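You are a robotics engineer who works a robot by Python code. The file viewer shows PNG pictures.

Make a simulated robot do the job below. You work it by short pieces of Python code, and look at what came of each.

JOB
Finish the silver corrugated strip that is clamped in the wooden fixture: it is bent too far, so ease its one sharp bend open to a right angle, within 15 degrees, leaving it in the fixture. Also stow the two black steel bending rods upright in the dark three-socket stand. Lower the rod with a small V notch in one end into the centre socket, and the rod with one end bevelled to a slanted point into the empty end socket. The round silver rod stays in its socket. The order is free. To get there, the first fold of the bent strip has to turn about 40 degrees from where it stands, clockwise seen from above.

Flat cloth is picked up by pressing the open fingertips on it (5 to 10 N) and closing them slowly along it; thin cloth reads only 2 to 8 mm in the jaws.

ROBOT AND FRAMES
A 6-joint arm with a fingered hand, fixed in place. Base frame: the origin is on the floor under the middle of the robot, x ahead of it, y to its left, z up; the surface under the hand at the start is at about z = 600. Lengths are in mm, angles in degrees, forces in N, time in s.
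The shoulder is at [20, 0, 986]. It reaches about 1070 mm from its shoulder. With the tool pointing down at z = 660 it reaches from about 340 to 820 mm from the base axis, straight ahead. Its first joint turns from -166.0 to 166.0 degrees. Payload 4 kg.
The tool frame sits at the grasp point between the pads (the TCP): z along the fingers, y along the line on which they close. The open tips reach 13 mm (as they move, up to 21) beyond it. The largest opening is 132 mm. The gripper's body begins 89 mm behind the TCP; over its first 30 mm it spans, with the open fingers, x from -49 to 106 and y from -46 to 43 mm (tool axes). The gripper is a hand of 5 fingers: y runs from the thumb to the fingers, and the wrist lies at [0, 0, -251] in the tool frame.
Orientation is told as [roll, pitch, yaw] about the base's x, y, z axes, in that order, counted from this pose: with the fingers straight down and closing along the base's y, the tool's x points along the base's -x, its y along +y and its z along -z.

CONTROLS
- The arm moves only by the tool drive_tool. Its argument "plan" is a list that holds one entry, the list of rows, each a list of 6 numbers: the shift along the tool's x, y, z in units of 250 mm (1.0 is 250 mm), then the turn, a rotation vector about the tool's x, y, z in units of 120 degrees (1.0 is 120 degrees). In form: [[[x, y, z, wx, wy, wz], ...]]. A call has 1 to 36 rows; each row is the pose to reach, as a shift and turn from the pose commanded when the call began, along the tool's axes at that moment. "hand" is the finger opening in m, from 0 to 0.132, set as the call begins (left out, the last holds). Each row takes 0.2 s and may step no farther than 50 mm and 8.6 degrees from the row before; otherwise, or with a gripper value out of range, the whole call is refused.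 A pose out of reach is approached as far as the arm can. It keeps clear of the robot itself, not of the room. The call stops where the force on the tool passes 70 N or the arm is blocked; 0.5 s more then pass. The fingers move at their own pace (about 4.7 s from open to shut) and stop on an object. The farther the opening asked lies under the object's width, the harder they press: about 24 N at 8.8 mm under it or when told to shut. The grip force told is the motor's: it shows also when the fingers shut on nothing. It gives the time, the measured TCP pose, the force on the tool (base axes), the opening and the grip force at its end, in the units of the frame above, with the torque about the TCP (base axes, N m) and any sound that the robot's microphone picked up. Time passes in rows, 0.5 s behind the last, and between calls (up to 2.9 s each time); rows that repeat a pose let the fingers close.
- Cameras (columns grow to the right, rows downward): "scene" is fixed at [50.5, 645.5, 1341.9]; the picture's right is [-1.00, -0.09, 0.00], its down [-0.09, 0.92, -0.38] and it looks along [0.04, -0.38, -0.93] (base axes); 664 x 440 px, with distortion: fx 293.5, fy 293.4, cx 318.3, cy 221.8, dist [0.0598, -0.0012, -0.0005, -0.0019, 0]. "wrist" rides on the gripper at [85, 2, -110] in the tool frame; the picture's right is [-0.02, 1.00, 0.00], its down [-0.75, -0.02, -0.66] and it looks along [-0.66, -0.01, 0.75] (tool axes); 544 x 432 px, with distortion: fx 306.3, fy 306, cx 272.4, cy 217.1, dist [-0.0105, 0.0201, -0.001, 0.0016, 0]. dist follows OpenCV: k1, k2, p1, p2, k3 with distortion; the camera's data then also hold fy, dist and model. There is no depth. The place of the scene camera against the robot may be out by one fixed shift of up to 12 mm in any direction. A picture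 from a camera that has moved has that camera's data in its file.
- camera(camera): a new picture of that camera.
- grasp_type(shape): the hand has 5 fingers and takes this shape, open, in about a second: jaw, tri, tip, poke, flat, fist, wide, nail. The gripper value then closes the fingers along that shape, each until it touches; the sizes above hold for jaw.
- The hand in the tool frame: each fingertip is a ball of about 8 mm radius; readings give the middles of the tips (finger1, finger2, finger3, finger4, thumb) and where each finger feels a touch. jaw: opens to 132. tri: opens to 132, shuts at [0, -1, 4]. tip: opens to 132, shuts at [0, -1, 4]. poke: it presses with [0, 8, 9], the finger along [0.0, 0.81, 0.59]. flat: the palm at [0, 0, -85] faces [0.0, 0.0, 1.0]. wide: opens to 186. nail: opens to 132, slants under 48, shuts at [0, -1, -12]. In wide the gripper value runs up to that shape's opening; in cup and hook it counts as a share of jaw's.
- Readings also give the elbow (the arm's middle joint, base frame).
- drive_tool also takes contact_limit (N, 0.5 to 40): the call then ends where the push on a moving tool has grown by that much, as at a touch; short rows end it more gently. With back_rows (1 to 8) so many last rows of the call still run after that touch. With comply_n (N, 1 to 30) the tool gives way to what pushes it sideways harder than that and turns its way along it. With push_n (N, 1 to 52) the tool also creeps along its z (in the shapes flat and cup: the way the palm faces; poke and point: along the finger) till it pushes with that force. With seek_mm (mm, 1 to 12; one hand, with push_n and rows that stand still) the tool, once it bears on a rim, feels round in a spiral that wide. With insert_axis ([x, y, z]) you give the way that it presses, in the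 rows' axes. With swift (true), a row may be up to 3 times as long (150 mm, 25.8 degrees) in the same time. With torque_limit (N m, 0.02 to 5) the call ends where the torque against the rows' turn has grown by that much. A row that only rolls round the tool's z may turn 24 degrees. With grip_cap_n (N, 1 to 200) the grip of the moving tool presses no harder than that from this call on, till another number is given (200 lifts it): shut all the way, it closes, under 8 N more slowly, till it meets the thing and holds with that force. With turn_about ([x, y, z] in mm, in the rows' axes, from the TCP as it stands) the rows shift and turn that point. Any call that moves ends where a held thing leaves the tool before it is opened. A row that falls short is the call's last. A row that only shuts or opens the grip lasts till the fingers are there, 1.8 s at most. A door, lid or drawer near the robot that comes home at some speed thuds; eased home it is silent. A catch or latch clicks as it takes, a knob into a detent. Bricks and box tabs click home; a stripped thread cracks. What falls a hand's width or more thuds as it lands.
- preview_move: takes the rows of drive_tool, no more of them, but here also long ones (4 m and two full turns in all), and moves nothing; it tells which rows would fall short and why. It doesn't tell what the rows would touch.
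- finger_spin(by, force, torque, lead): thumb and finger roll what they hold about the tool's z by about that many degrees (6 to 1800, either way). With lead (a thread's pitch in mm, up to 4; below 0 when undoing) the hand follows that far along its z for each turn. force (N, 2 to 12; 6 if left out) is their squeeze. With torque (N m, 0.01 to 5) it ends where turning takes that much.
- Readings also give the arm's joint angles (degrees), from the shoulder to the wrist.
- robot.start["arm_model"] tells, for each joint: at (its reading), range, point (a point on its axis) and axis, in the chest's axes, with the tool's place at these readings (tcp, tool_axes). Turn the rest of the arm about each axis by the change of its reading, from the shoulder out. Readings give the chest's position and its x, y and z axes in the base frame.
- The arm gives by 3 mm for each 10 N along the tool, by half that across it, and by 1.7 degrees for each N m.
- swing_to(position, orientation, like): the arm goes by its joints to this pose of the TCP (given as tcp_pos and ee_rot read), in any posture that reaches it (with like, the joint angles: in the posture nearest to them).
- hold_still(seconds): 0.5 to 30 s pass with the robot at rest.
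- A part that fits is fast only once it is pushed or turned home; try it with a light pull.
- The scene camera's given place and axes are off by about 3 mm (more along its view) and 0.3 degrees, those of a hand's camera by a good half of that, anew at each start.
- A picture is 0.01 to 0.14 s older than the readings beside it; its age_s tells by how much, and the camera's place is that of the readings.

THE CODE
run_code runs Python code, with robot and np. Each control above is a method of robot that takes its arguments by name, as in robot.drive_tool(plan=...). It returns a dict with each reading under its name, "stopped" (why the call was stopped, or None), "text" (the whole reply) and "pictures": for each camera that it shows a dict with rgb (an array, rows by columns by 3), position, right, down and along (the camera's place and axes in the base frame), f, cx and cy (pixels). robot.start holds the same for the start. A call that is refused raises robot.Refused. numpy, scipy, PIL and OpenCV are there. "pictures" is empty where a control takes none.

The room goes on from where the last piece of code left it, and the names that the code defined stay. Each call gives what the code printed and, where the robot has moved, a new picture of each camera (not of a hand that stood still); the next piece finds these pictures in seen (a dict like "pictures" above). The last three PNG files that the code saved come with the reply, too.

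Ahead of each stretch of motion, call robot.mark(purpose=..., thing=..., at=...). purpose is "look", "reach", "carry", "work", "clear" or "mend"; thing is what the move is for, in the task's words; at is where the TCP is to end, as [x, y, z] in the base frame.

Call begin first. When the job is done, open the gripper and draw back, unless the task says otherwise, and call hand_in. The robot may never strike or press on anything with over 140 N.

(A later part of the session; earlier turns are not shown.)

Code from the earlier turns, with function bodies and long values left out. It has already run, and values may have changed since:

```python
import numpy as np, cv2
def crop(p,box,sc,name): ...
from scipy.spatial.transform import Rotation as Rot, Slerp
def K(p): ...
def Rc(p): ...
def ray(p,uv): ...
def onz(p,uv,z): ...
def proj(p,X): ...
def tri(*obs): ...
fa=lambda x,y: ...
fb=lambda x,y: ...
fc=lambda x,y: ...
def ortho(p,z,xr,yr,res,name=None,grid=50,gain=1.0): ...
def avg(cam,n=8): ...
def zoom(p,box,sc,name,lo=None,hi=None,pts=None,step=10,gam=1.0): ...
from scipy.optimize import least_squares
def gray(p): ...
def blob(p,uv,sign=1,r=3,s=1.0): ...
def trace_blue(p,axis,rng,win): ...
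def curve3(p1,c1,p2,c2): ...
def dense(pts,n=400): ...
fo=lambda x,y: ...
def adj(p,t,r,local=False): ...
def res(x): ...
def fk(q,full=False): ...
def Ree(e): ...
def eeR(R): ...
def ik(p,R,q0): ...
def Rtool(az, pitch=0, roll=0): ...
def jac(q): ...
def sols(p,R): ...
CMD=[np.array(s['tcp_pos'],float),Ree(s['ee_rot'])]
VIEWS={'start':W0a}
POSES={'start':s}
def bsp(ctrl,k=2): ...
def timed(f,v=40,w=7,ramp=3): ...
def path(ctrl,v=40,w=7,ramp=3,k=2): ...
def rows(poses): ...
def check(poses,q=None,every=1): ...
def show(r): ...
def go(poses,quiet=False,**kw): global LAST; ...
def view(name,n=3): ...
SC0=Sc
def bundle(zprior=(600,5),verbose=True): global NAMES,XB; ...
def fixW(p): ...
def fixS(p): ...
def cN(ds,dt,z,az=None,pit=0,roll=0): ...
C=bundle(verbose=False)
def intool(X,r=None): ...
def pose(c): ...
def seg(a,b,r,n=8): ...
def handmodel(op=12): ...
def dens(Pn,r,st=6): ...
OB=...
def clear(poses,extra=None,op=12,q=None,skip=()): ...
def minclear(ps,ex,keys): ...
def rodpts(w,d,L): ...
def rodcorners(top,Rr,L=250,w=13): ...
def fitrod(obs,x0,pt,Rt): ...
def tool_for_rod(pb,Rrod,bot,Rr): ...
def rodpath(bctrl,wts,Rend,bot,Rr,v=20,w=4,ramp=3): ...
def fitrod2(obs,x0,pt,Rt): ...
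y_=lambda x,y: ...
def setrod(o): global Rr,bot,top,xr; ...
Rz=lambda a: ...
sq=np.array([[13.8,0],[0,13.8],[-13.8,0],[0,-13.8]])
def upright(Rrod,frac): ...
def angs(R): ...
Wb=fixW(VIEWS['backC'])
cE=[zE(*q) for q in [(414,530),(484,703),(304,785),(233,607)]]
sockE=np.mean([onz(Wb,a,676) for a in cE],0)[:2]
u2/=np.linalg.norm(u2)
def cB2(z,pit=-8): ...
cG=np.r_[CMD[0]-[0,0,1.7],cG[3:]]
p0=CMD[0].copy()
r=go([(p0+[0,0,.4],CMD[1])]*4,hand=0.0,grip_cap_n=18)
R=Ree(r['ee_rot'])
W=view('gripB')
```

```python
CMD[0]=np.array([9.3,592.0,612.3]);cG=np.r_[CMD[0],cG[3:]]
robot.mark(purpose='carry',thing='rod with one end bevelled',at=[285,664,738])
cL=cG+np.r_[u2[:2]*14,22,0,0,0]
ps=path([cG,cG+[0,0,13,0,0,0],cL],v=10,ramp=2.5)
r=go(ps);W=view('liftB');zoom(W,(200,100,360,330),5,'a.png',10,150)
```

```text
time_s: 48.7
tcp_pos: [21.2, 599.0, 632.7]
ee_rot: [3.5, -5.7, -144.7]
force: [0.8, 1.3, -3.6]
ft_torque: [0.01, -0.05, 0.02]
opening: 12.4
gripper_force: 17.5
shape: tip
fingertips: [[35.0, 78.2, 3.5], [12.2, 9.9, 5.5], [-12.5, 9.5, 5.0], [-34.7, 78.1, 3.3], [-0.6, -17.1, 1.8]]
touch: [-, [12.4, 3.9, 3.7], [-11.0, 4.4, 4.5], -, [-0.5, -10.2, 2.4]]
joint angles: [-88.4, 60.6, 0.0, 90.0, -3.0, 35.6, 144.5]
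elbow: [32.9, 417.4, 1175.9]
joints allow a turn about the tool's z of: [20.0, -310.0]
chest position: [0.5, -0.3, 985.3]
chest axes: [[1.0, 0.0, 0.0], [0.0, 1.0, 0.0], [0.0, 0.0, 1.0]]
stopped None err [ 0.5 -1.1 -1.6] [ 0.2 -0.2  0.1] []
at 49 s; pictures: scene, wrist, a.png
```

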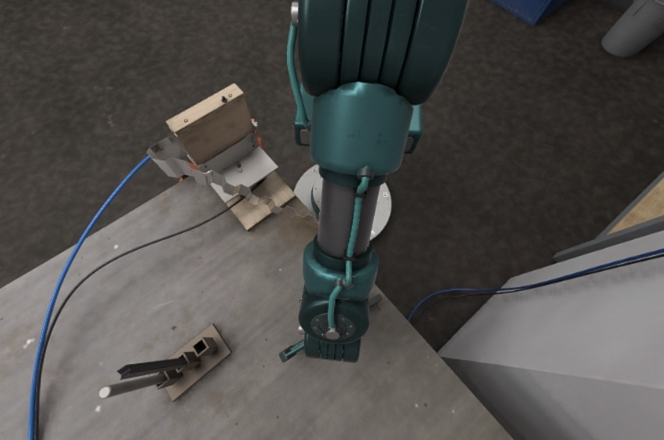

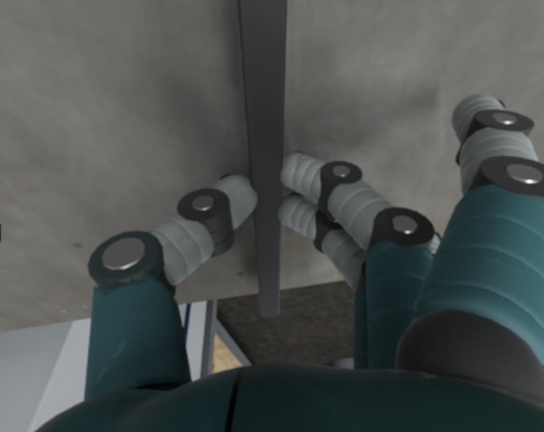

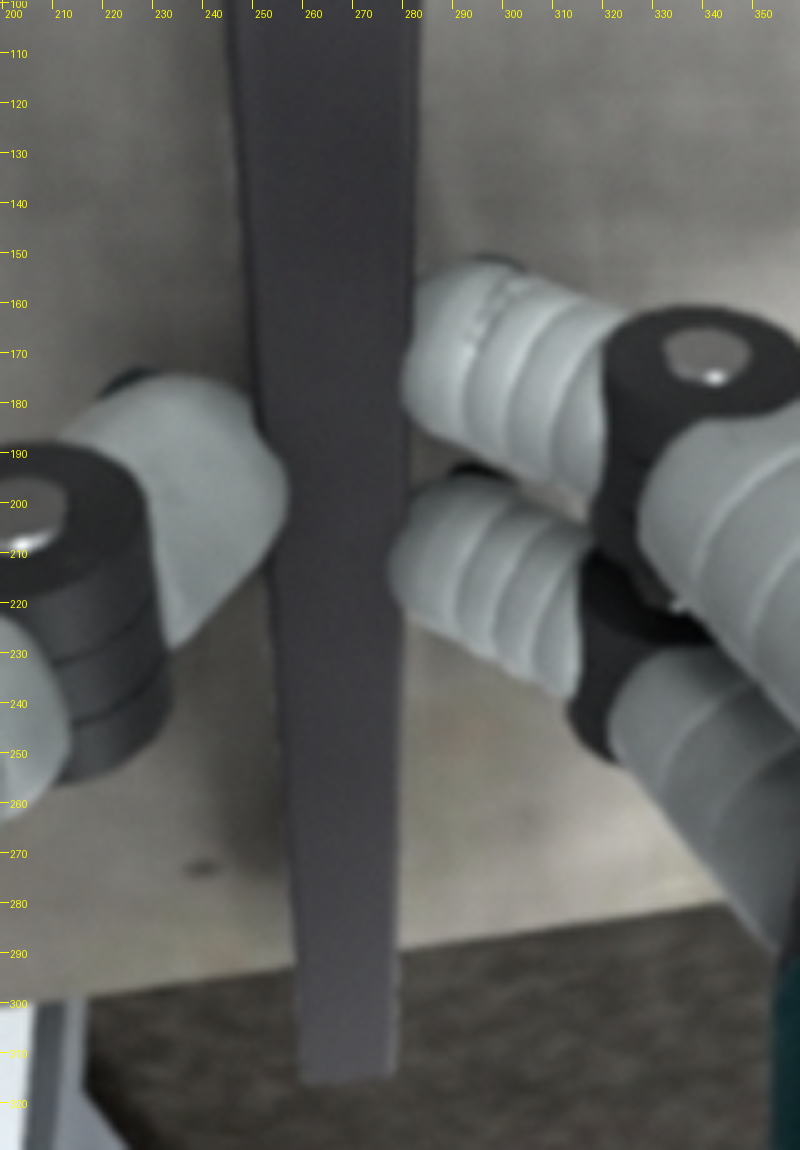

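```python
CMD[0]=CMD[0]+[0.3,-0.8,-0.8];cL[:3]=CMD[0]
Rr2=(Rtool(0,-7,-3.5).T@Rtool(0,0,0));cen=np.array([0,-3.5,8]);bot2=cen-123*Rr2[:,0];top2=cen+129*Rr2[:,0];print(bot2,top2)
f45=np.array([.7071,.7071,0])
pE,RE=tool_for_rod(np.r_[sockE,700]-f45*18,Rtool(41,89),bot2,Rr2);aE=least_squares(lambda a:Rot.from_matrix(Rtool(a[0],a[1],a[2]).T@RE).as_rotvec(),[41,82,-3.5]).x;print(pE,aE)
cH=np.r_[pE,aE]
ctrl=[cL,np.r_[cL[:2]+[25,14],700,35,8,-3.5],[150,650,800,36,48,-3.5],[235,645,835,39,76,-3.5],cH]
ps=path(ctrl,v=28,w=5.5);rodB=np.array(seg(top2,bot2,9,40));print(len(ps));q=clear(ps,rodB)
clear([tool_for_rod(np.r_[sockE,z],Rtool(41,89),bot2,Rr2) for z in (690,650,612)],rodB,q=q)
print(robot.preview_move(plan=[rows(ps+[tool_for_rod(np.r_[sockE,z],Rtool(41,89),bot2,Rr2) for z in (690,650,610)])])['text'])
```

```text
[-122.1   -4.4   23. ] [128.   -2.5  -7.7]
[275.  650.  824.1] [41.  82.  -3.5]
19
0 [ 23. 600. 639.] [-89.  60.  90.  -2.  35. 145.] dq1 e0.0  hand:table 21 arm:fixture 228 rod:table 17
1 [ 29. 603. 652.] [-89.  58.  92.   1.  34. 144.] dq3 e0.0  hand:table 36 arm:fixture 232 rod:table 24
2 [ 38. 608. 671.] [-91.  56.  94.   5.  32. 143.] dq4 e0.0  hand:table 55 arm:fixture 236 rod:table 33
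3 [ 50. 613. 692.] [-92.  53.  96.  10.  29. 142.] dq5 e0.0  hand:table 72 arm:fixture 238 rod:table 42
4 [ 63. 618. 710.] [-94.  51.  98.  15.  26. 142.] dq5 e0.0  hand:table 88 arm:fixture 241 rod:table 49
5 [ 76. 624. 726.] [-95.  50.  99.  20.  22. 141.] dq5 e0.0  hand:table 101 arm:fixture 242 rod:table 55
6 [ 90. 629. 742.] [-96.  49. 101.  25.  19. 141.] dq5 e0.0  hand:table 113 arm:fixture 244 rod:table 60
7 [104. 634. 755.] [-97.  49. 102.  29.  15. 141.] dq5 e0.0  hand:table 124 arm:fixture 245 rod:table 65
8 [118. 638. 768.] [-98.  48. 103.  34.  11. 142.] dq4 e0.0  hand:table 135 arm:fixture 246 rod:table 69
9 [133. 642. 781.] [-98.  49. 105.  38.   6. 142.] dq4 e0.0  hand:notch 144 arm:fixture 246 rod:table 74
10 [148. 645. 792.] [-99.  49. 106.  42.   2. 144.] dq5 e0.0  hand:notch 131 arm:fixture 246 rod:table 78
11 [163. 647. 802.] [-99.  50. 107.  47.  -3. 146.] dq5 e0.0  hand:notch 118 arm:fixture 246 rod:table 83
12 [179. 648. 811.] [-99.  51. 109.  51.  -8. 148.] dq5 e0.0  hand:notch 105 arm:fixture 245 rod:table 87
13 [196. 647. 819.] [-99.  53. 110.  56. -13. 151.] dq5 e0.0  hand:notch 93 arm:strip 227 rod:notch 89
14 [213. 647. 824.] [-98.  55. 111.  61. -18. 155.] dq5 e0.0  hand:notch 81 arm:strip 205 rod:notch 81
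15 [234. 647. 828.] [-97.  58. 112.  67. -24. 160.] dq6 e0.0  hand:notch 67 arm:strip 181 rod:notch 69
16 [255. 648. 828.] [-95.  61. 111.  73. -29. 164.] dq5 e0.0  hand:notch 54 arm:strip 156 rod:notch 54
17 [270. 649. 825.] [-93.  63. 111.  76. -32. 167.] dq3 e0.0  hand:notch 45 arm:strip 139 rod:notch 43
18 [275. 650. 824.] [-93.  64. 110.  77. -33. 168.] dq1 e0.0  hand:notch 42 arm:strip 133 rod:notch 40
0 [288. 663. 814.] [-91.  66. 107.  75. -34. 165.] dq3 e0.0  hand:notch 24 arm:strip 131 rod:notch 21
1 [288. 663. 774.] [-91.  71. 104.  77. -35. 167.] dq5 e0.0  hand:notch 24 arm:strip 106 rod:notch 21
2 [288. 663. 736.] [-91.  76. 101.  78. -35. 169.] dq5 e0.0  hand:notch 24 arm:strip 87 rod:table 3
would fall short: row 6, 7, 8, 9, 10, 11, 12, 13, 14, 15, 16, 17, 18, 19, 20, 21, 22 (row 6: the arm would meet the robot's body; short by 21.0 mm and 5.0 degrees; another posture of the arm reaches the last pose)
fingertips at the last pose, as now bent (base frame): [[342.0, 606.0, 769.0], [299.0, 658.0, 745.0], [297.0, 656.0, 722.0], [334.0, 599.0, 700.0], [279.0, 677.0, 734.0]]
at 49 s; pictures: scene, wrist
```

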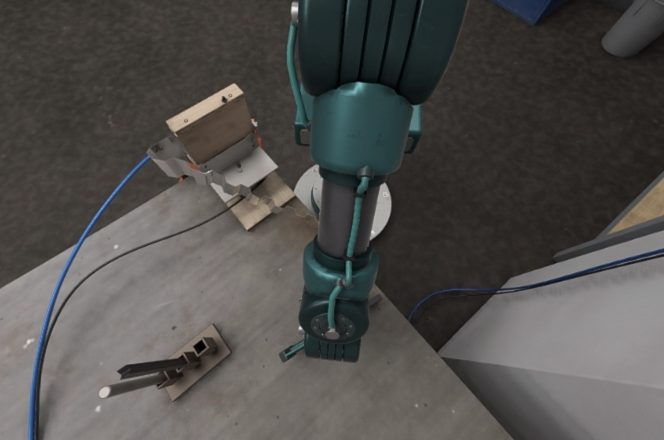

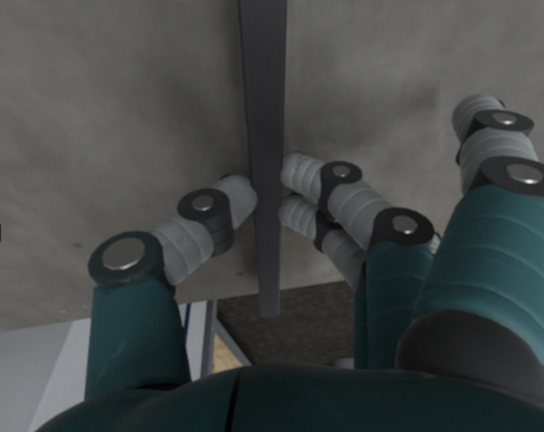

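```python
for azr,back in ((41,18),(43,10),(45,10)):
    pE,RE=tool_for_rod(np.r_[sockE,698]-f45*back,Rtool(azr,89),bot2,Rr2);aE=np.array([azr,82,-3.5]);cH=np.r_[pE,aE]
    ctrl=[cL,np.r_[cL[:2]+[35,12],690,37,2,-3.5],[175,640,790,42,38,-3.5],[258,645,832,azr+1,72,-3.5],cH]
    ps=path(ctrl,v=28,w=5.5);allp=ps+[tool_for_rod(np.r_[sockE,z],Rtool(azr,89),bot2,Rr2) for z in (690,650,610)]
    print(azr,len(ps));clear(allp,rodB) if azr==43 else None
    print(robot.preview_move(plan=[rows(allp)])['text'])
```

```text
41 20
every row is in reach
fingertips at the last pose, as now bent (base frame): [[342.0, 606.0, 769.0], [299.0, 658.0, 745.0], [297.0, 656.0, 722.0], [334.0, 599.0, 700.0], [279.0, 677.0, 734.0]]
43 20
0 [ 24. 600. 638.] [-88.  60.  90.  -3.  36. 144.] dq1 e0.0  hand:table 21 arm:notch 227 rod:table 17
1 [ 32. 603. 650.] [-89.  59.  91.  -1.  35. 143.] dq2 e0.0  hand:table 34 arm:notch 228 rod:table 25
2 [ 46. 607. 668.] [-89.  56.  93.   3.  34. 141.] dq3 e0.0  hand:table 53 arm:notch 232 rod:table 36
3 [ 63. 612. 689.] [-89.  54.  95.   7.  31. 139.] dq4 e0.0  hand:table 72 arm:fixture 236 rod:table 47
4 [ 81. 617. 708.] [-90.  52.  97.  11.  28. 137.] dq4 e0.0  hand:table 88 arm:fixture 238 rod:table 56
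5 [ 99. 622. 726.] [-90.  50.  99.  15.  24. 135.] dq4 e0.0  hand:table 102 arm:fixture 239 rod:table 62
6 [117. 626. 741.] [-91.  48. 101.  19.  20. 134.] dq4 e0.0  hand:table 115 arm:fixture 241 rod:table 68
7 [134. 630. 755.] [-91.  47. 103.  23.  15. 133.] dq5 e0.0  hand:table 126 arm:fixture 242 rod:table 72
8 [150. 633. 768.] [-92.  46. 105.  26.  10. 133.] dq5 e0.0  hand:notch 128 arm:fixture 243 rod:notch 73
9 [166. 636. 780.] [-92.  46. 107.  30.   4. 133.] dq5 e0.0  hand:notch 113 arm:fixture 243 rod:notch 64
10 [181. 639. 790.] [-92.  46. 109.  33.  -1. 134.] dq6 e0.0  hand:notch 100 arm:fixture 243 rod:notch 58
11 [196. 641. 799.] [-92.  47. 111.  37.  -7. 136.] dq6 e0.0  hand:notch 88 arm:fixture 243 rod:notch 59
12 [209. 642. 807.] [-92.  47. 112.  41. -13. 138.] dq6 e0.0  hand:notch 78 arm:strip 229 rod:notch 59
13 [223. 643. 814.] [-93.  49. 114.  46. -18. 142.] dq6 e0.0  hand:notch 69 arm:strip 214 rod:notch 59
14 [235. 644. 819.] [-93.  51. 114.  51. -24. 146.] dq5 e0.0  hand:notch 60 arm:strip 196 rod:notch 56
15 [248. 646. 823.] [-93.  54. 115.  57. -28. 151.] dq6 e0.0  hand:notch 53 arm:strip 178 rod:notch 52
16 [261. 649. 825.] [-92.  57. 114.  64. -32. 157.] dq7 e0.0  hand:notch 45 arm:strip 159 rod:notch 45
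17 [272. 652. 825.] [-92.  61. 112.  70. -35. 162.] dq6 e0.0  hand:notch 39 arm:strip 142 rod:notch 38
18 [278. 654. 823.] [-92.  63. 111.  74. -36. 165.] dq4 e0.0  hand:notch 36 arm:strip 131 rod:notch 33
19 [281. 656. 822.] [-92.  64. 110.  76. -36. 167.] dq1 e0.0  hand:notch 34 arm:strip 128 rod:notch 31
20 [288. 663. 814.] [-91.  65. 108.  75. -37. 165.] dq2 e0.0  hand:notch 24 arm:strip 125 rod:notch 21
21 [288. 663. 774.] [-91.  71. 105.  77. -37. 168.] dq5 e0.0  hand:notch 24 arm:strip 99 rod:notch 21
22 [288. 663. 734.] [-91.  76. 102.  78. -38. 170.] dq5 e0.0  hand:notch 24 arm:strip 79 rod:table 1
every row is in reach
fingertips at the last pose, as now bent (base frame): [[344.0, 608.0, 769.0], [299.0, 659.0, 745.0], [297.0, 656.0, 722.0], [337.0, 601.0, 700.0], [279.0, 676.0, 734.0]]
45 20
every row is in reach
fingertips at the last pose, as now bent (base frame): [[346.0, 610.0, 769.0], [300.0, 659.0, 745.0], [297.0, 657.0, 722.0], [339.0, 602.0, 700.0], [278.0, 676.0, 734.0]]
at 49 s; pictures: scene, wrist
```

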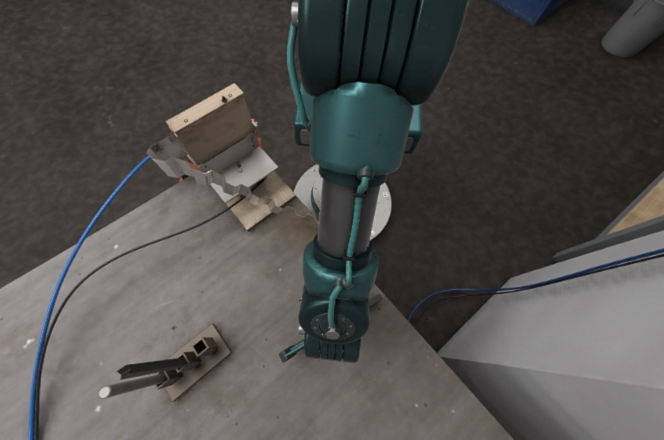

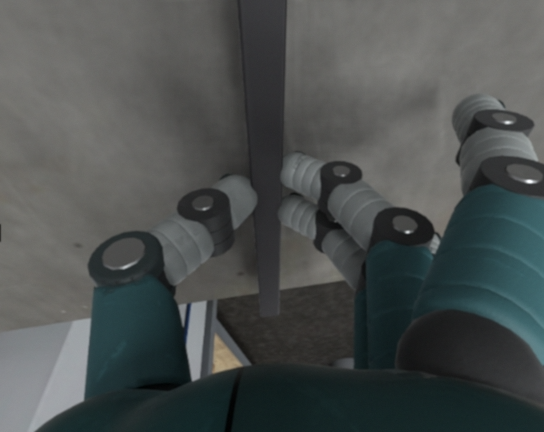

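```python
azr=43
pE,RE=tool_for_rod(np.r_[sockE,698]-f45*16,Rtool(azr,89),bot2,Rr2);cH=np.r_[pE,azr,82,-3.5]
ctrl=[cL,np.r_[cL[:2]+[35,12],690,37,2,-3.5],[175,640,790,42,38,-3.5],[256,643,832,azr+1,72,-3.5],cH]
ps=path(ctrl,v=26,w=5,ramp=4)
t=robot.preview_move(plan=[rows(ps)])['text'];print(t)
if t.startswith('every'):
    r=go(ps);W=view('aboveE');Sc=avg('scene',3);Wf=fixW(W);Sf=fixS(Sc);pt,Rt=CMD
    cor=rodcorners(top2,Rr2,252,13.5)@Rt.T+pt
    z_=zoom(W,(215,270,325,375),10,'a.png',0,150,pts=np.vstack([proj(Wf,cor[4:]),proj(Wf,np.c_[sq+sockE,[676]*4])]));y_=zoom(Sc,(90,290,240,400),8,'b.png',0,150,pts=proj(Sf,cor))
```

```text
every row is in reach
fingertips at the last pose, as now bent (base frame): [[333.0, 596.0, 857.0], [288.0, 647.0, 833.0], [286.0, 645.0, 810.0], [325.0, 589.0, 787.0], [267.0, 665.0, 822.0]]
time_s: 53.5
tcp_pos: [276.4, 651.5, 822.3]
ee_rot: [1.5, 82.2, -138.7]
force: [-0.6, 1.3, -3.7]
ft_torque: [0.0, 0.02, -0.02]
opening: 12.3
gripper_force: 17.7
shape: tip
fingertips: [[35.0, 78.2, 3.5], [12.2, 9.9, 5.5], [-12.3, 8.7, 5.5], [-34.7, 78.1, 3.3], [-0.6, -17.1, 1.8]]
touch: [-, [11.6, 3.9, 4.7], [-11.0, 4.7, 3.4], -, [-0.1, -9.9, 1.9]]
joint angles: [-91.9, 64.5, 0.0, 111.3, 77.0, -36.6, 168.6]
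elbow: [3.6, 427.7, 1144.0]
joints allow a turn about the tool's z of: [0.0, -340.0]
chest position: [0.5, -0.3, 985.3]
chest axes: [[1.0, 0.0, 0.0], [0.0, 1.0, -0.0001], [0.0, 0.0001, 1.0]]
stopped None err [-0.3  0.2  0.2] [0.3 0.  0.3] []
at 54 s; pictures: scene, wrist, a.png, b.png
```

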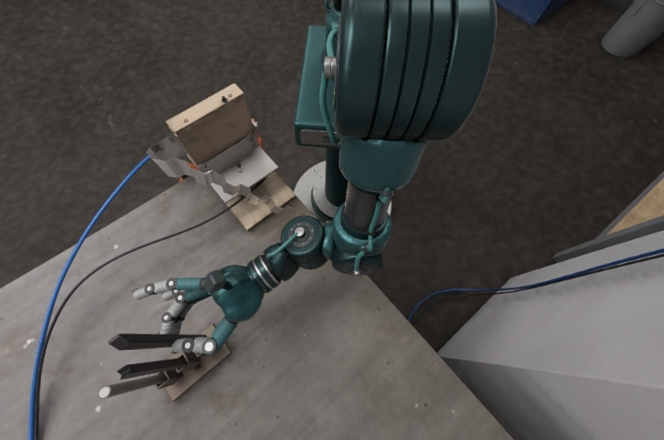

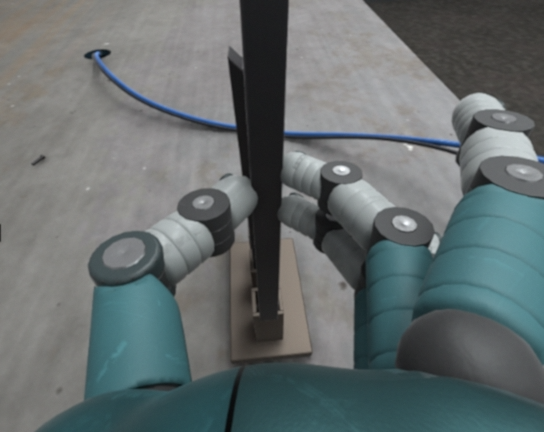

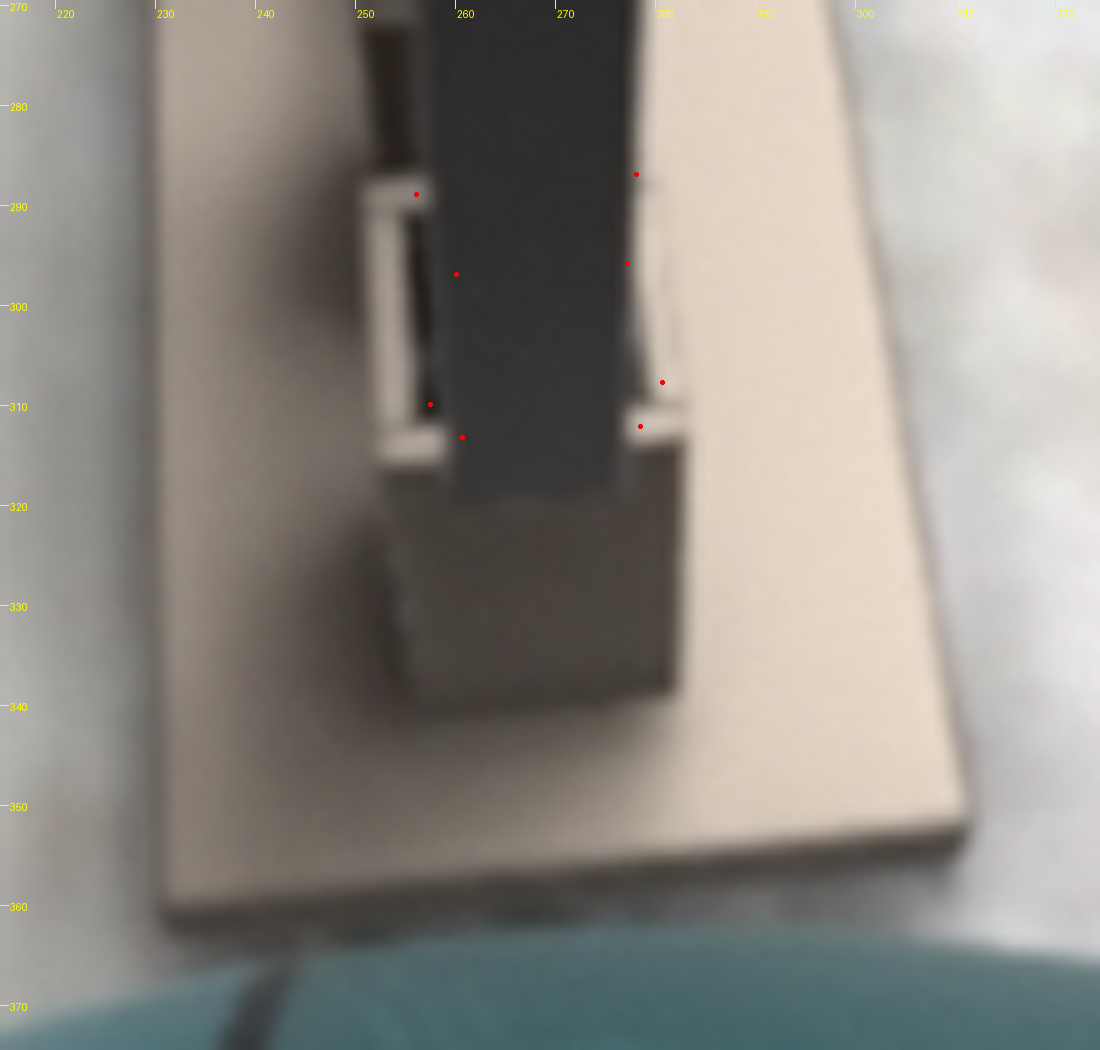

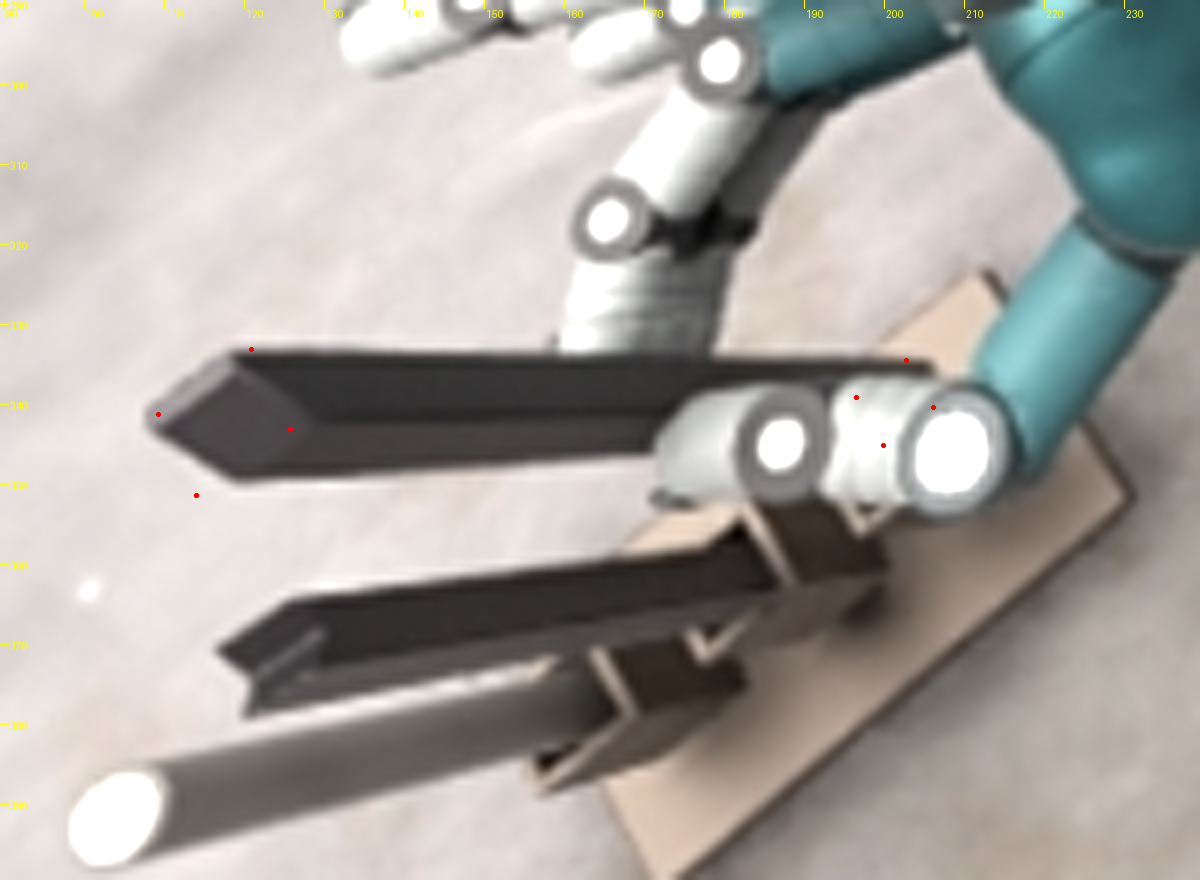

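```python
br,e_=tri((Wf,(277.3,318.8)),(Sf,np.array(y_(932,363))-[.5,.7]));print('back-right bottom corner',br,e_,(br-pt)@Rt)
for uv,k in (((255,290.8),3),((256,312),2),((279.5,310),1)):
    print(tri((Wf,uv),(Wb,cE[k])),onz(Wf,uv,674))
# known grip distance: back edge of the end lies 122.5 mm down the rod
def onplane(p,uv,n,d):
    o,dd=ray(p,uv);return o+dd*(d-o@n)/(dd@n)
Wg=fixW(VIEWS['gripB']);eg=np.mean([onz(Wg,q,613.7) for q in [(260.3,319),(279.5,318.5)]],0);pg=POSES['gripB'];Lg=(np.array(pg['tcp_pos'])-eg)@u2;print('Lg',Lg)
n=np.array([0,0,1.]);bb=[onplane(Wf,q,n,pt[2]-Lg) for q in [(259.3,319.5),(277.3,318.8)]];print(bb)
pbE=np.mean(bb,0)+f45*6.75;print('bottom centre',pbE)
print([onz(Sf,np.array(y_(*q))-[.8,1],pbE[2]+253) for q in [(235,350),(143,420)]])
```

```text
back-right bottom corner [275.8 647.1 692.1] [0.1, 0.1] [-129.3    1.6   14.8]
(array([290.1, 683.8, 671.4]), [0.3, 0.3]) [289.  683.1 674. ]
(array([275.7, 669.8, 671.8]), [0.4, 0.4]) [274.9 669.4 674. ]
(array([290.2, 655.8, 670.4]), [0.4, 0.4]) [288.8 655.2 674. ]
Lg 126.45899589471543
[array([265.8, 656.3, 695.7]), array([274.8, 646.1, 695.7])]
bottom centre [275.  656.  695.7]
[array([286.4, 650.3, 948.7]), array([295.5, 660.2, 948.7])]
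at 54 s; pictures: none, as the robot has not moved
```

```python
sockE=np.array([290.1,669.6]);pb=np.array([275.5,656.5,694.])
xd=np.array([11,3.7,254.]);xd/=np.linalg.norm(xd);yd=np.array([np.cos(np.radians(-47.5)),np.sin(np.radians(-47.5)),0]);yd-=xd*(yd@xd);yd/=np.linalg.norm(yd)
Rrod=np.c_[xd,yd,np.cross(xd,yd)];Rr2=Rt.T@Rrod;bot2=Rt.T@(pb-pt);top2=bot2+254*Rr2[:,0]
RI=Rtool(42.5,88.5)
def insE(z): return tool_for_rod(np.r_[sockE,z]+f45*(z-650)*np.tan(np.radians(1.5)),RI,bot2,Rr2)
ps=rodpath([np.r_[sockE,693]-f45*2,np.r_[sockE,679]+f45*.7],[1,1],RI,bot2,Rr2,v=10,w=3,ramp=2)
allp=ps+[insE(z) for z in (670,640,606)];clear(allp,np.array(seg(top2,bot2,9,40)))
t=robot.preview_move(plan=[rows(allp)])['text'];print(t)
if t.startswith('every'):
    r=go(ps);W=view('aboveE2');Sc=avg('scene',3);Wf=fixW(W);Sf=fixS(Sc);pt,Rt=CMD
    cor=rodcorners(top2,Rr2,254,13.5)@Rt.T+pt
    z_=zoom(W,(215,270,325,375),10,'a.png',0,150,pts=np.vstack([proj(Wf,cor[4:]),proj(Wf,np.c_[sq+sockE,[671.5]*4])]));y_=zoom(Sc,(150,310,230,380),14,'b.png',0,150,pts=proj(Sf,cor))
```

```text
0 [278. 653. 822.] [-92.  65. 111.  77. -36. 167.] dq1 e0.0  hand:notch 38 arm:strip 126 rod:notch 35
1 [282. 658. 820.] [-91.  65. 109.  76. -36. 166.] dq1 e0.0  hand:notch 32 arm:strip 126 rod:notch 28
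2 [286. 663. 815.] [-91.  66. 108.  76. -37. 165.] dq1 e0.0  hand:notch 26 arm:strip 124 rod:notch 22
3 [288. 665. 809.] [-91.  67. 107.  76. -37. 165.] dq1 e0.0  hand:notch 23 arm:strip 121 rod:notch 19
4 [289. 665. 807.] [-91.  67. 107.  76. -37. 165.] dq0 e0.0  hand:notch 22 arm:strip 119 rod:notch 19
5 [289. 665. 798.] [-91.  68. 106.  77. -37. 166.] dq1 e0.0  hand:notch 23 arm:strip 113 rod:notch 18
6 [288. 665. 768.] [-91.  72. 104.  78. -37. 168.] dq4 e0.0  hand:notch 23 arm:strip 95 rod:notch 19
7 [287. 664. 734.] [-91.  77. 101.  79. -38. 170.] dq4 e0.0  hand:notch 24 arm:strip 79 rod:table -3
every row is in reach
fingertips at the last pose, as now bent (base frame): [[343.0, 609.0, 770.0], [299.0, 660.0, 746.0], [296.0, 659.0, 722.0], [337.0, 602.0, 701.0], [278.0, 678.0, 734.0]]
time_s: 54.8
tcp_pos: [289.7, 663.7, 807.4]
ee_rot: [11.5, 83.1, -128.8]
force: [0.5, -0.1, -4.0]
ft_torque: [-0.03, 0.02, 0.02]
opening: 12.3
gripper_force: 18.0
shape: tip
fingertips: [[35.0, 78.2, 3.5], [12.2, 9.9, 5.5], [-12.3, 8.7, 5.5], [-34.7, 78.1, 3.3], [-0.6, -17.1, 1.8]]
touch: [-, [11.1, 4.6, 4.7], [-11.1, 3.8, 4.3], -, [-0.6, -10.5, 1.7]]
joint angles: [-90.6, 67.2, 0.0, 107.0, 76.9, -37.5, 166.0]
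elbow: [15.6, 433.4, 1121.4]
joints allow a turn about the tool's z of: [0.0, -330.0]
chest position: [0.5, -0.3, 985.3]
chest axes: [[1.0, 0.0, 0.0], [0.0, 1.0, -0.0001], [0.0, 0.0001, 1.0]]
stopped None err [ 1.  -1.6  0.3] [ 0.3 -0.1  0.2] []
at 55 s; pictures: scene, wrist, a.png, b.png
```

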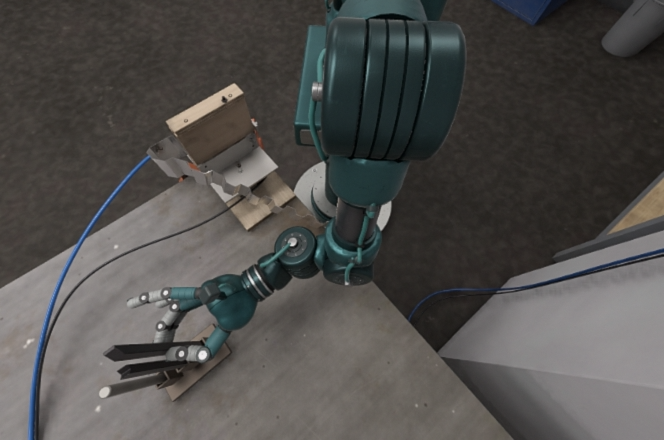

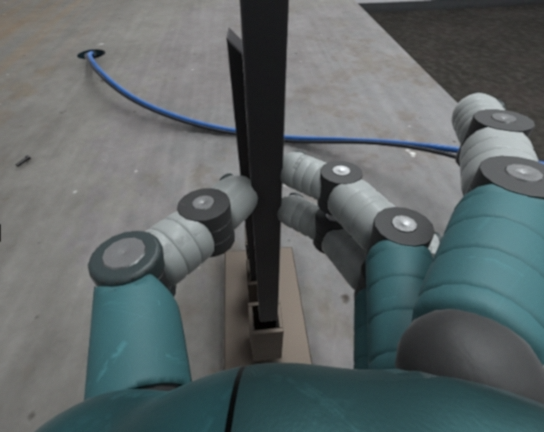

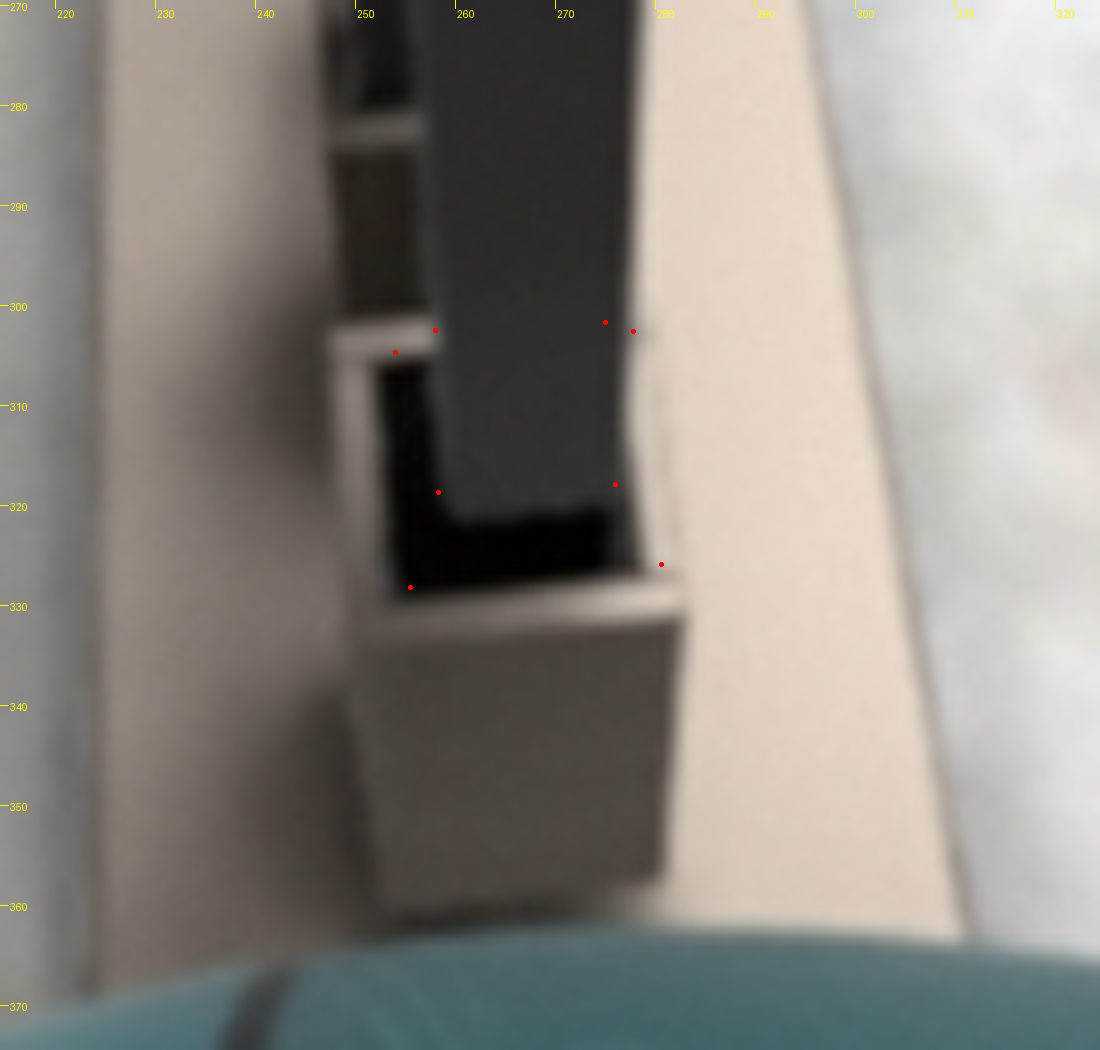

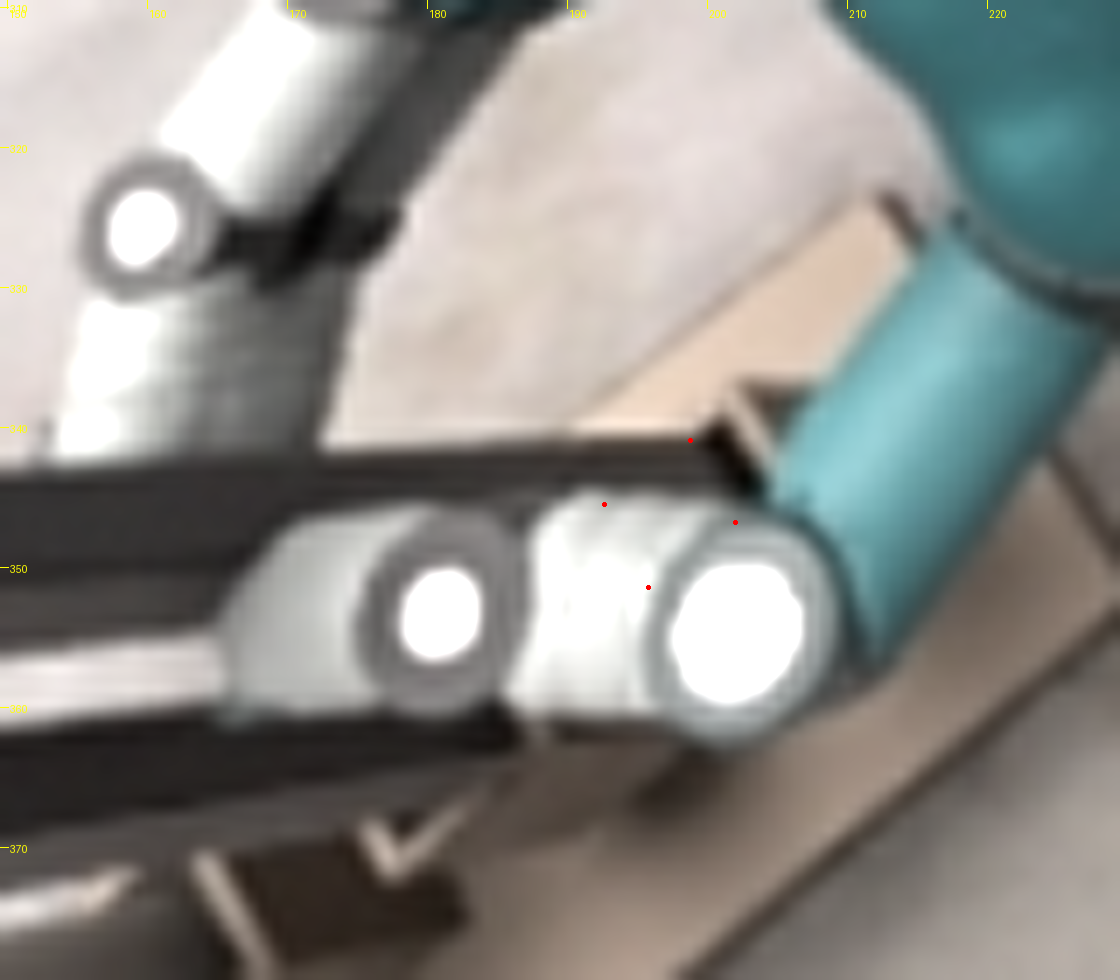

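```python
l45=np.array([-.7071,.7071,0]);dd=l45*1.7+f45*1.0
ps=[(insE(z)[0]+dd*k,insE(z)[1]) for z,k in [(678,.7),(676,1),(674,1),(672,1),(670,1),(667,1),(663,1),(658,1),(653,1),(648,1),(643,1),(638,1),(633,1),(628,1),(623,1),(619,1),(616,1),(614,1),(612.5,1),(611,1),(609.5,1),(608,1),(606.5,1),(605,1)]]
r=go(ps,contact_limit=2.5);pt,Rt=CMD;print(pt+Rt@bot2)
```

```text
time_s: 60.0
tcp_pos: [286.3, 666.0, 737.8]
ee_rot: [11.4, 83.1, -128.9]
force: [-0.4, 0.8, -2.2]
ft_torque: [-0.04, 0.01, -0.02]
opening: 12.3
gripper_force: 18.0
shape: tip
fingertips: [[35.0, 78.2, 3.5], [12.2, 9.9, 5.5], [-12.3, 8.7, 5.5], [-34.7, 78.1, 3.3], [-0.6, -17.1, 1.8]]
touch: [-, [12.3, 3.4, 4.9], [-11.4, 4.4, 4.7], -, [-0.3, -10.2, 1.6]]
joint angles: [-90.9, 76.2, 0.0, 101.1, 79.2, -37.8, 169.8]
elbow: [11.8, 451.0, 1055.3]
joints allow a turn about the tool's z of: [0.0, -340.0]
chest position: [0.5, -0.3, 985.3]
chest axes: [[1.0, 0.0, 0.0], [0.0, 1.0, 0.0], [0.0, 0.0, 1.0]]
stopped in row 23: the force on the tool changed by as much as was asked; the commanded pose now lies on the row's line, as far along as the tool got
stopped stopped in row 23: the force on the tool changed by as much as was asked; the commanded pose now lies on the row's line, as far along as the tool got err [-0.6  0.1  4.7] [ 0.3 -0.1  0.2] []
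[288.5 671.4 609.7]
at 60 s; pictures: scene, wrist
```

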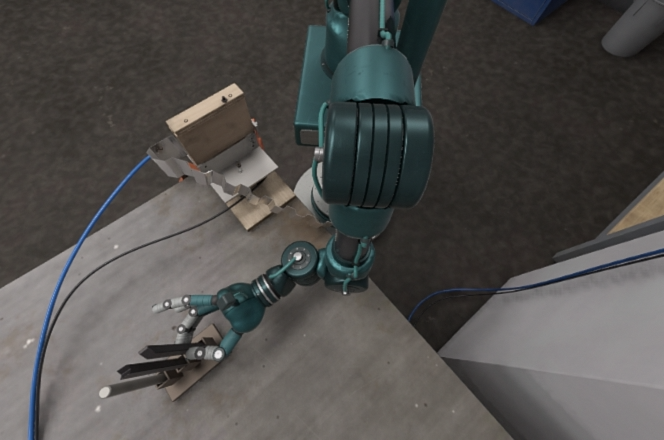

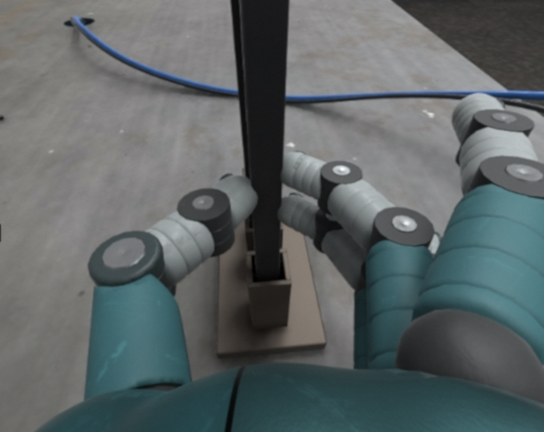

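```python
robot.mark(purpose='clear',thing='rod with one end bevelled',at=[255,615,830])
r=go([(pt,Rt)],hand=0.045,grip_cap_n=200)
S_=fixS(SC0)
print('screw',tri((S_,fa(470,148)),(C['start'],fc(38,922))))
for z in (855,865,875): print(z,[onz(S_,fa(*q),z) for q in [(180,260),(225,316),(568,113),(522,66)]])
print('front top edge in wrist',[onz(C['start'],q,865) for q in [(2,297.5),(64,320)]],'back',[onz(C['start'],q,865) for q in [(2,310),(64,329.5)]])
W2f=C['aboveN'];print('slot ray',[onz(W2f,(267,352),z) for z in (640,660,680)])
for z in (790,800,810,820,830,840): print(z,[onz(S_,q,z).round() for q in [(170,135.5),(149,147.5),(146,152),(155,158.5),(164.5,161),(172,157),(187,162),(191,168),(204,173),(212,170.3)]])
# vertical edges: top and bottom ends of one crease
for tp,bt in [((164.5,161),(177.5,177.5)),((155,158.5),(167.5,175.5)),((172,157),(183.5,173.5))]:
    X=onz(S_,tp,815);zs=np.arange(700,815,.5);e=[np.linalg.norm(proj(S_,np.r_[X[:2],z])[0]-bt) for z in zs];print(zs[np.argmin(e)],min(e))
```

```text
time_s: 61.9
tcp_pos: [286.4, 666.0, 737.8]
ee_rot: [11.4, 83.1, -128.9]
force: [0.1, 0.4, 0.2]
mean force: [0.04, 0.21, -0.29]
ft_torque: [-0.01, -0.04, -0.03]
opening: 45.2
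gripper_force: 0.0
shape: tip
fingertips: [[34.9, 100.1, -10.0], [11.7, 30.3, 4.9], [-12.3, 29.9, 5.3], [-34.7, 100.2, -9.9], [0.5, -32.8, 2.8]]
joint angles: [-90.9, 76.2, 0.0, 101.1, 79.3, -37.8, 169.9]
elbow: [13.8, 451.3, 1055.0]
joints allow a turn about the tool's z of: [0.0, -340.0]
chest position: [0.5, -0.3, 985.3]
chest axes: [[1.0, 0.0, 0.0], [0.0, 1.0, 0.0], [0.0, 0.0, 1.0]]
stopped None err [0.1 0.  0. ] [0. 0. 0.] []
screw (array([279.1, 216.6, 873.7]), [0.8, 0.8])
855 [array([387.4, 269. , 855. ]), array([363.7, 293. , 855. ]), array([252.5, 177.2, 855. ]), array([275.9, 154.6, 855. ])]
865 [array([380.4, 276.9, 865. ]), array([357.1, 300.4, 865. ]), array([248.3, 187.1, 865. ]), array([271.2, 164.9, 865. ])]
875 [array([373.3, 284.8, 875. ]), array([350.6, 307.8, 875. ]), array([244.1, 196.9, 875. ]), array([266.5, 175.2, 875. ])]
front top edge in wrist [array([266.5, 201.6, 865. ]), array([335.4, 264.8, 865. ])] back [array([301.3, 180.5, 865. ]), array([367. , 249.8, 865. ])]
slot ray [array([261.9, 204.1, 640. ]), array([295.9, 230.6, 660. ]), array([329.9, 257.2, 680. ])]
790 [array([414., 254., 790.]), array([448., 289., 790.]), array([451., 301., 790.]), array([428., 315., 790.]), array([407., 319., 790.]), array([395., 307., 790.]), array([361., 316., 790.]), array([349., 329., 790.]), array([320., 338., 790.]), array([305., 330., 790.])]
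800 [array([407., 261., 800.]), array([441., 296., 800.]), array([444., 307., 800.]), array([421., 321., 800.]), array([401., 325., 800.]), array([389., 313., 800.]), array([356., 322., 800.]), array([344., 335., 800.]), array([315., 344., 800.]), array([301., 336., 800.])]
810 [array([400., 268., 810.]), array([434., 302., 810.]), array([436., 314., 810.]), array([414., 327., 810.]), array([394., 331., 810.]), array([382., 320., 810.]), array([350., 328., 810.]), array([338., 341., 810.]), array([310., 350., 810.]), array([296., 342., 810.])]
820 [array([394., 275., 820.]), array([426., 309., 820.]), array([429., 320., 820.]), array([407., 333., 820.]), array([388., 337., 820.]), array([376., 326., 820.]), array([344., 334., 820.]), array([333., 347., 820.]), array([305., 355., 820.]), array([291., 348., 820.])]
830 [array([387., 282., 830.]), array([419., 315., 830.]), array([422., 326., 830.]), array([400., 339., 830.]), array([381., 343., 830.]), array([370., 332., 830.]), array([338., 340., 830.]), array([327., 353., 830.]), array([300., 361., 830.]), array([287., 353., 830.])]
840 [array([380., 290., 840.]), array([412., 322., 840.]), array([414., 333., 840.]), array([393., 345., 840.]), array([375., 349., 840.]), array([363., 338., 840.]), array([333., 346., 840.]), array([322., 358., 840.]), array([295., 367., 840.]), array([282., 359., 840.])]
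753.5 0.9404877686704589
756.0 2.140531272574218
755.5 1.3584072114375756
at 62 s; pictures: scene, wrist
```

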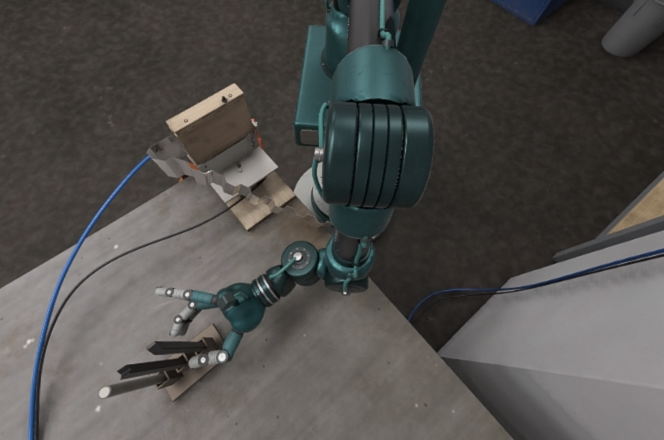

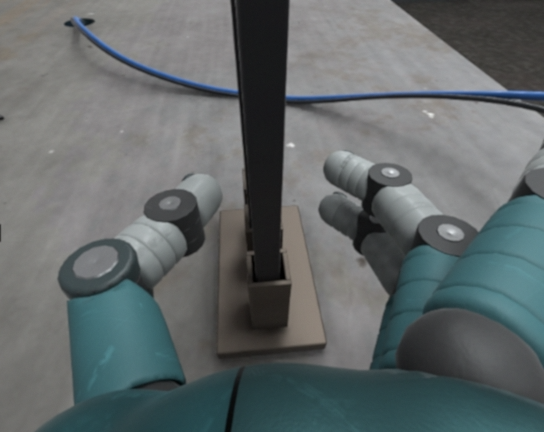

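```python
OB['bevel']=dens([np.r_[sockE,670],np.r_[sockE,860]],9)
OB['strip']=np.vstack([dens([[40,367,640],[135,370,705],[290,362,815],[414,330,828],[380,290,828]],15),dens([[290,360,780],[414,330,790]],15)])
a0=least_squares(lambda a:Rot.from_matrix(Rtool(*a).T@Rt).as_rotvec(),[50,83,-10]).x;print(a0)
def rpath(pctrl,wts,Rs,v=38,w=7,ramp=3):
    # positions and rotation progress on one spline; Rs are key orientations at progress 0,1,2...
    b=bsp([np.r_[c,t] for c,t in zip(pctrl,wts)])
    from scipy.spatial.transform import RotationSpline
    sl=RotationSpline(np.arange(len(Rs)),Rot.from_matrix(Rs))
    def f(x):
        c=b(min(x,1.));return c[:3],sl(np.clip(c[3],0,len(Rs)-1)).as_matrix()
    return timed(f,v,w,ramp)
pS=np.array([300,368,915.]);RS=Rtool(165,0)
ps=rpath([pt,pt-f45*38+[0,0,25],[255,570,840],[285,420,940],pS],[0,.15,.8,1.8,2],[Rt,Rtool(85,38,12),RS],v=36,w=7)
print(len(ps));clear(ps,np.array(seg([35,100,-10],[35,70,-50],11,3)+seg([-35,100,-10],[-35,70,-50],11,3)+seg([-50,0,-130],[-100,0,-130],18,3)),op=45)
print(robot.preview_move(plan=[rows(ps)])['text'])
```

```text
[ 51.1  83.1 -11.4]
26
0 [283. 663. 741.] [-91.  75. 103.  79. -39. 170.] dq2 e0.0  hand:bevel 11 arm:strip 78 rod:table 41
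1 [276. 655. 749.] [-91.  72. 108.  77. -42. 169.] dq5 e0.0  hand:bevel 13 arm:strip 74 rod:table 55
2 [269. 643. 760.] [-90.  67. 115.  72. -47. 166.] dq7 e0.0  hand:bevel 19 arm:strip 73 rod:table 77
3 [263. 631. 772.] [-87.  61. 121.  61. -52. 156.] dq10 e0.0  hand:bevel 25 arm:strip 76 rod:bevel 87
4 [260. 620. 784.] [-82.  54. 125.  43. -56. 138.] dq18 e0.0  hand:bevel 31 arm:strip 82 rod:strip 85
5 [258. 610. 795.] [-75.  48. 127.  19. -55. 113.] dq25 e0.0  hand:bevel 36 arm:strip 89 rod:strip 70
6 [257. 600. 806.] [-68.  43. 128.  -2. -49.  92.] dq21 e0.0  hand:bevel 42 arm:strip 95 rod:strip 59
7 [257. 590. 817.] [-62.  40. 128. -14. -41.  79.] dq13 e0.0  hand:bevel 48 arm:strip 100 rod:strip 51
8 [258. 578. 827.] [-57.  38. 127. -22. -30.  71.] dq10 e0.0  hand:bevel 54 arm:strip 111 rod:strip 46
9 [259. 566. 838.] [-54.  36. 125. -27. -19.  65.] dq11 e0.0  hand:bevel 62 arm:strip 126 rod:strip 44
10 [260. 553. 848.] [-51.  35. 123. -30.  -9.  61.] dq10 e0.0  hand:bevel 71 arm:fixture 139 rod:strip 44
11 [262. 540. 859.] [-49.  33. 120. -32.   1.  58.] dq10 e0.0  hand:bevel 80 arm:fixture 149 rod:strip 52
12 [264. 526. 868.] [-47.  32. 118. -33.   9.  54.] dq8 e0.0  hand:bevel 91 arm:fixture 161 rod:strip 67
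13 [266. 513. 878.] [-46.  31. 116. -33.  16.  50.] dq7 e0.0  hand:bevel 102 arm:fixture 175 rod:strip 81
14 [269. 501. 886.] [-46.  30. 114. -32.  23.  45.] dq6 e0.0  hand:strip 106 arm:fixture 189 rod:fixture 89
15 [271. 488. 894.] [-46.  29. 113. -31.  28.  40.] dq5 e0.0  hand:strip 102 arm:fixture 203 rod:fixture 95
16 [274. 476. 901.] [-46.  28. 112. -29.  33.  35.] dq6 e0.0  hand:strip 100 arm:fixture 215 rod:fixture 104
17 [276. 464. 908.] [-47.  27. 111. -27.  36.  29.] dq6 e0.0  hand:strip 98 arm:fixture 227 rod:fixture 114
18 [279. 452. 913.] [-48.  26. 111. -24.  39.  22.] dq7 e0.0  hand:strip 96 arm:fixture 236 rod:fixture 125
19 [282. 439. 918.] [-48.  24. 111. -21.  42.  15.] dq7 e0.0  hand:strip 90 arm:fixture 244 rod:fixture 136
20 [285. 426. 921.] [-49.  23. 112. -17.  44.   7.] dq8 e0.0  hand:strip 85 arm:fixture 247 rod:fixture 146
21 [288. 412. 923.] [-50.  22. 113. -12.  45.  -1.] dq8 e0.0  hand:strip 81 arm:fixture 247 rod:strip 147
22 [292. 397. 923.] [-51.  21. 114.  -8.  45.  -9.] dq8 e0.0  hand:strip 78 arm:fixture 247 rod:strip 143
23 [296. 382. 920.] [-52.  20. 116.  -3.  44. -16.] dq7 e0.0  hand:strip 75 arm:fixture 247 rod:strip 135
24 [299. 372. 917.] [-53.  20. 117.  -1.  43. -20.] dq4 e0.0  hand:strip 73 arm:fixture 247 rod:strip 128
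25 [300. 368. 915.] [-53.  19. 118.  -0.  43. -22.] dq2 e0.0  hand:strip 72 arm:fixture 246 rod:strip 125
every row is in reach
fingertips at the last pose, as now bent (base frame): [[293.0, 476.0, 928.0], [296.0, 400.0, 911.0], [319.0, 393.0, 911.0], [360.0, 455.0, 926.0], [291.0, 336.0, 913.0]]
at 62 s; pictures: scene, wrist
```

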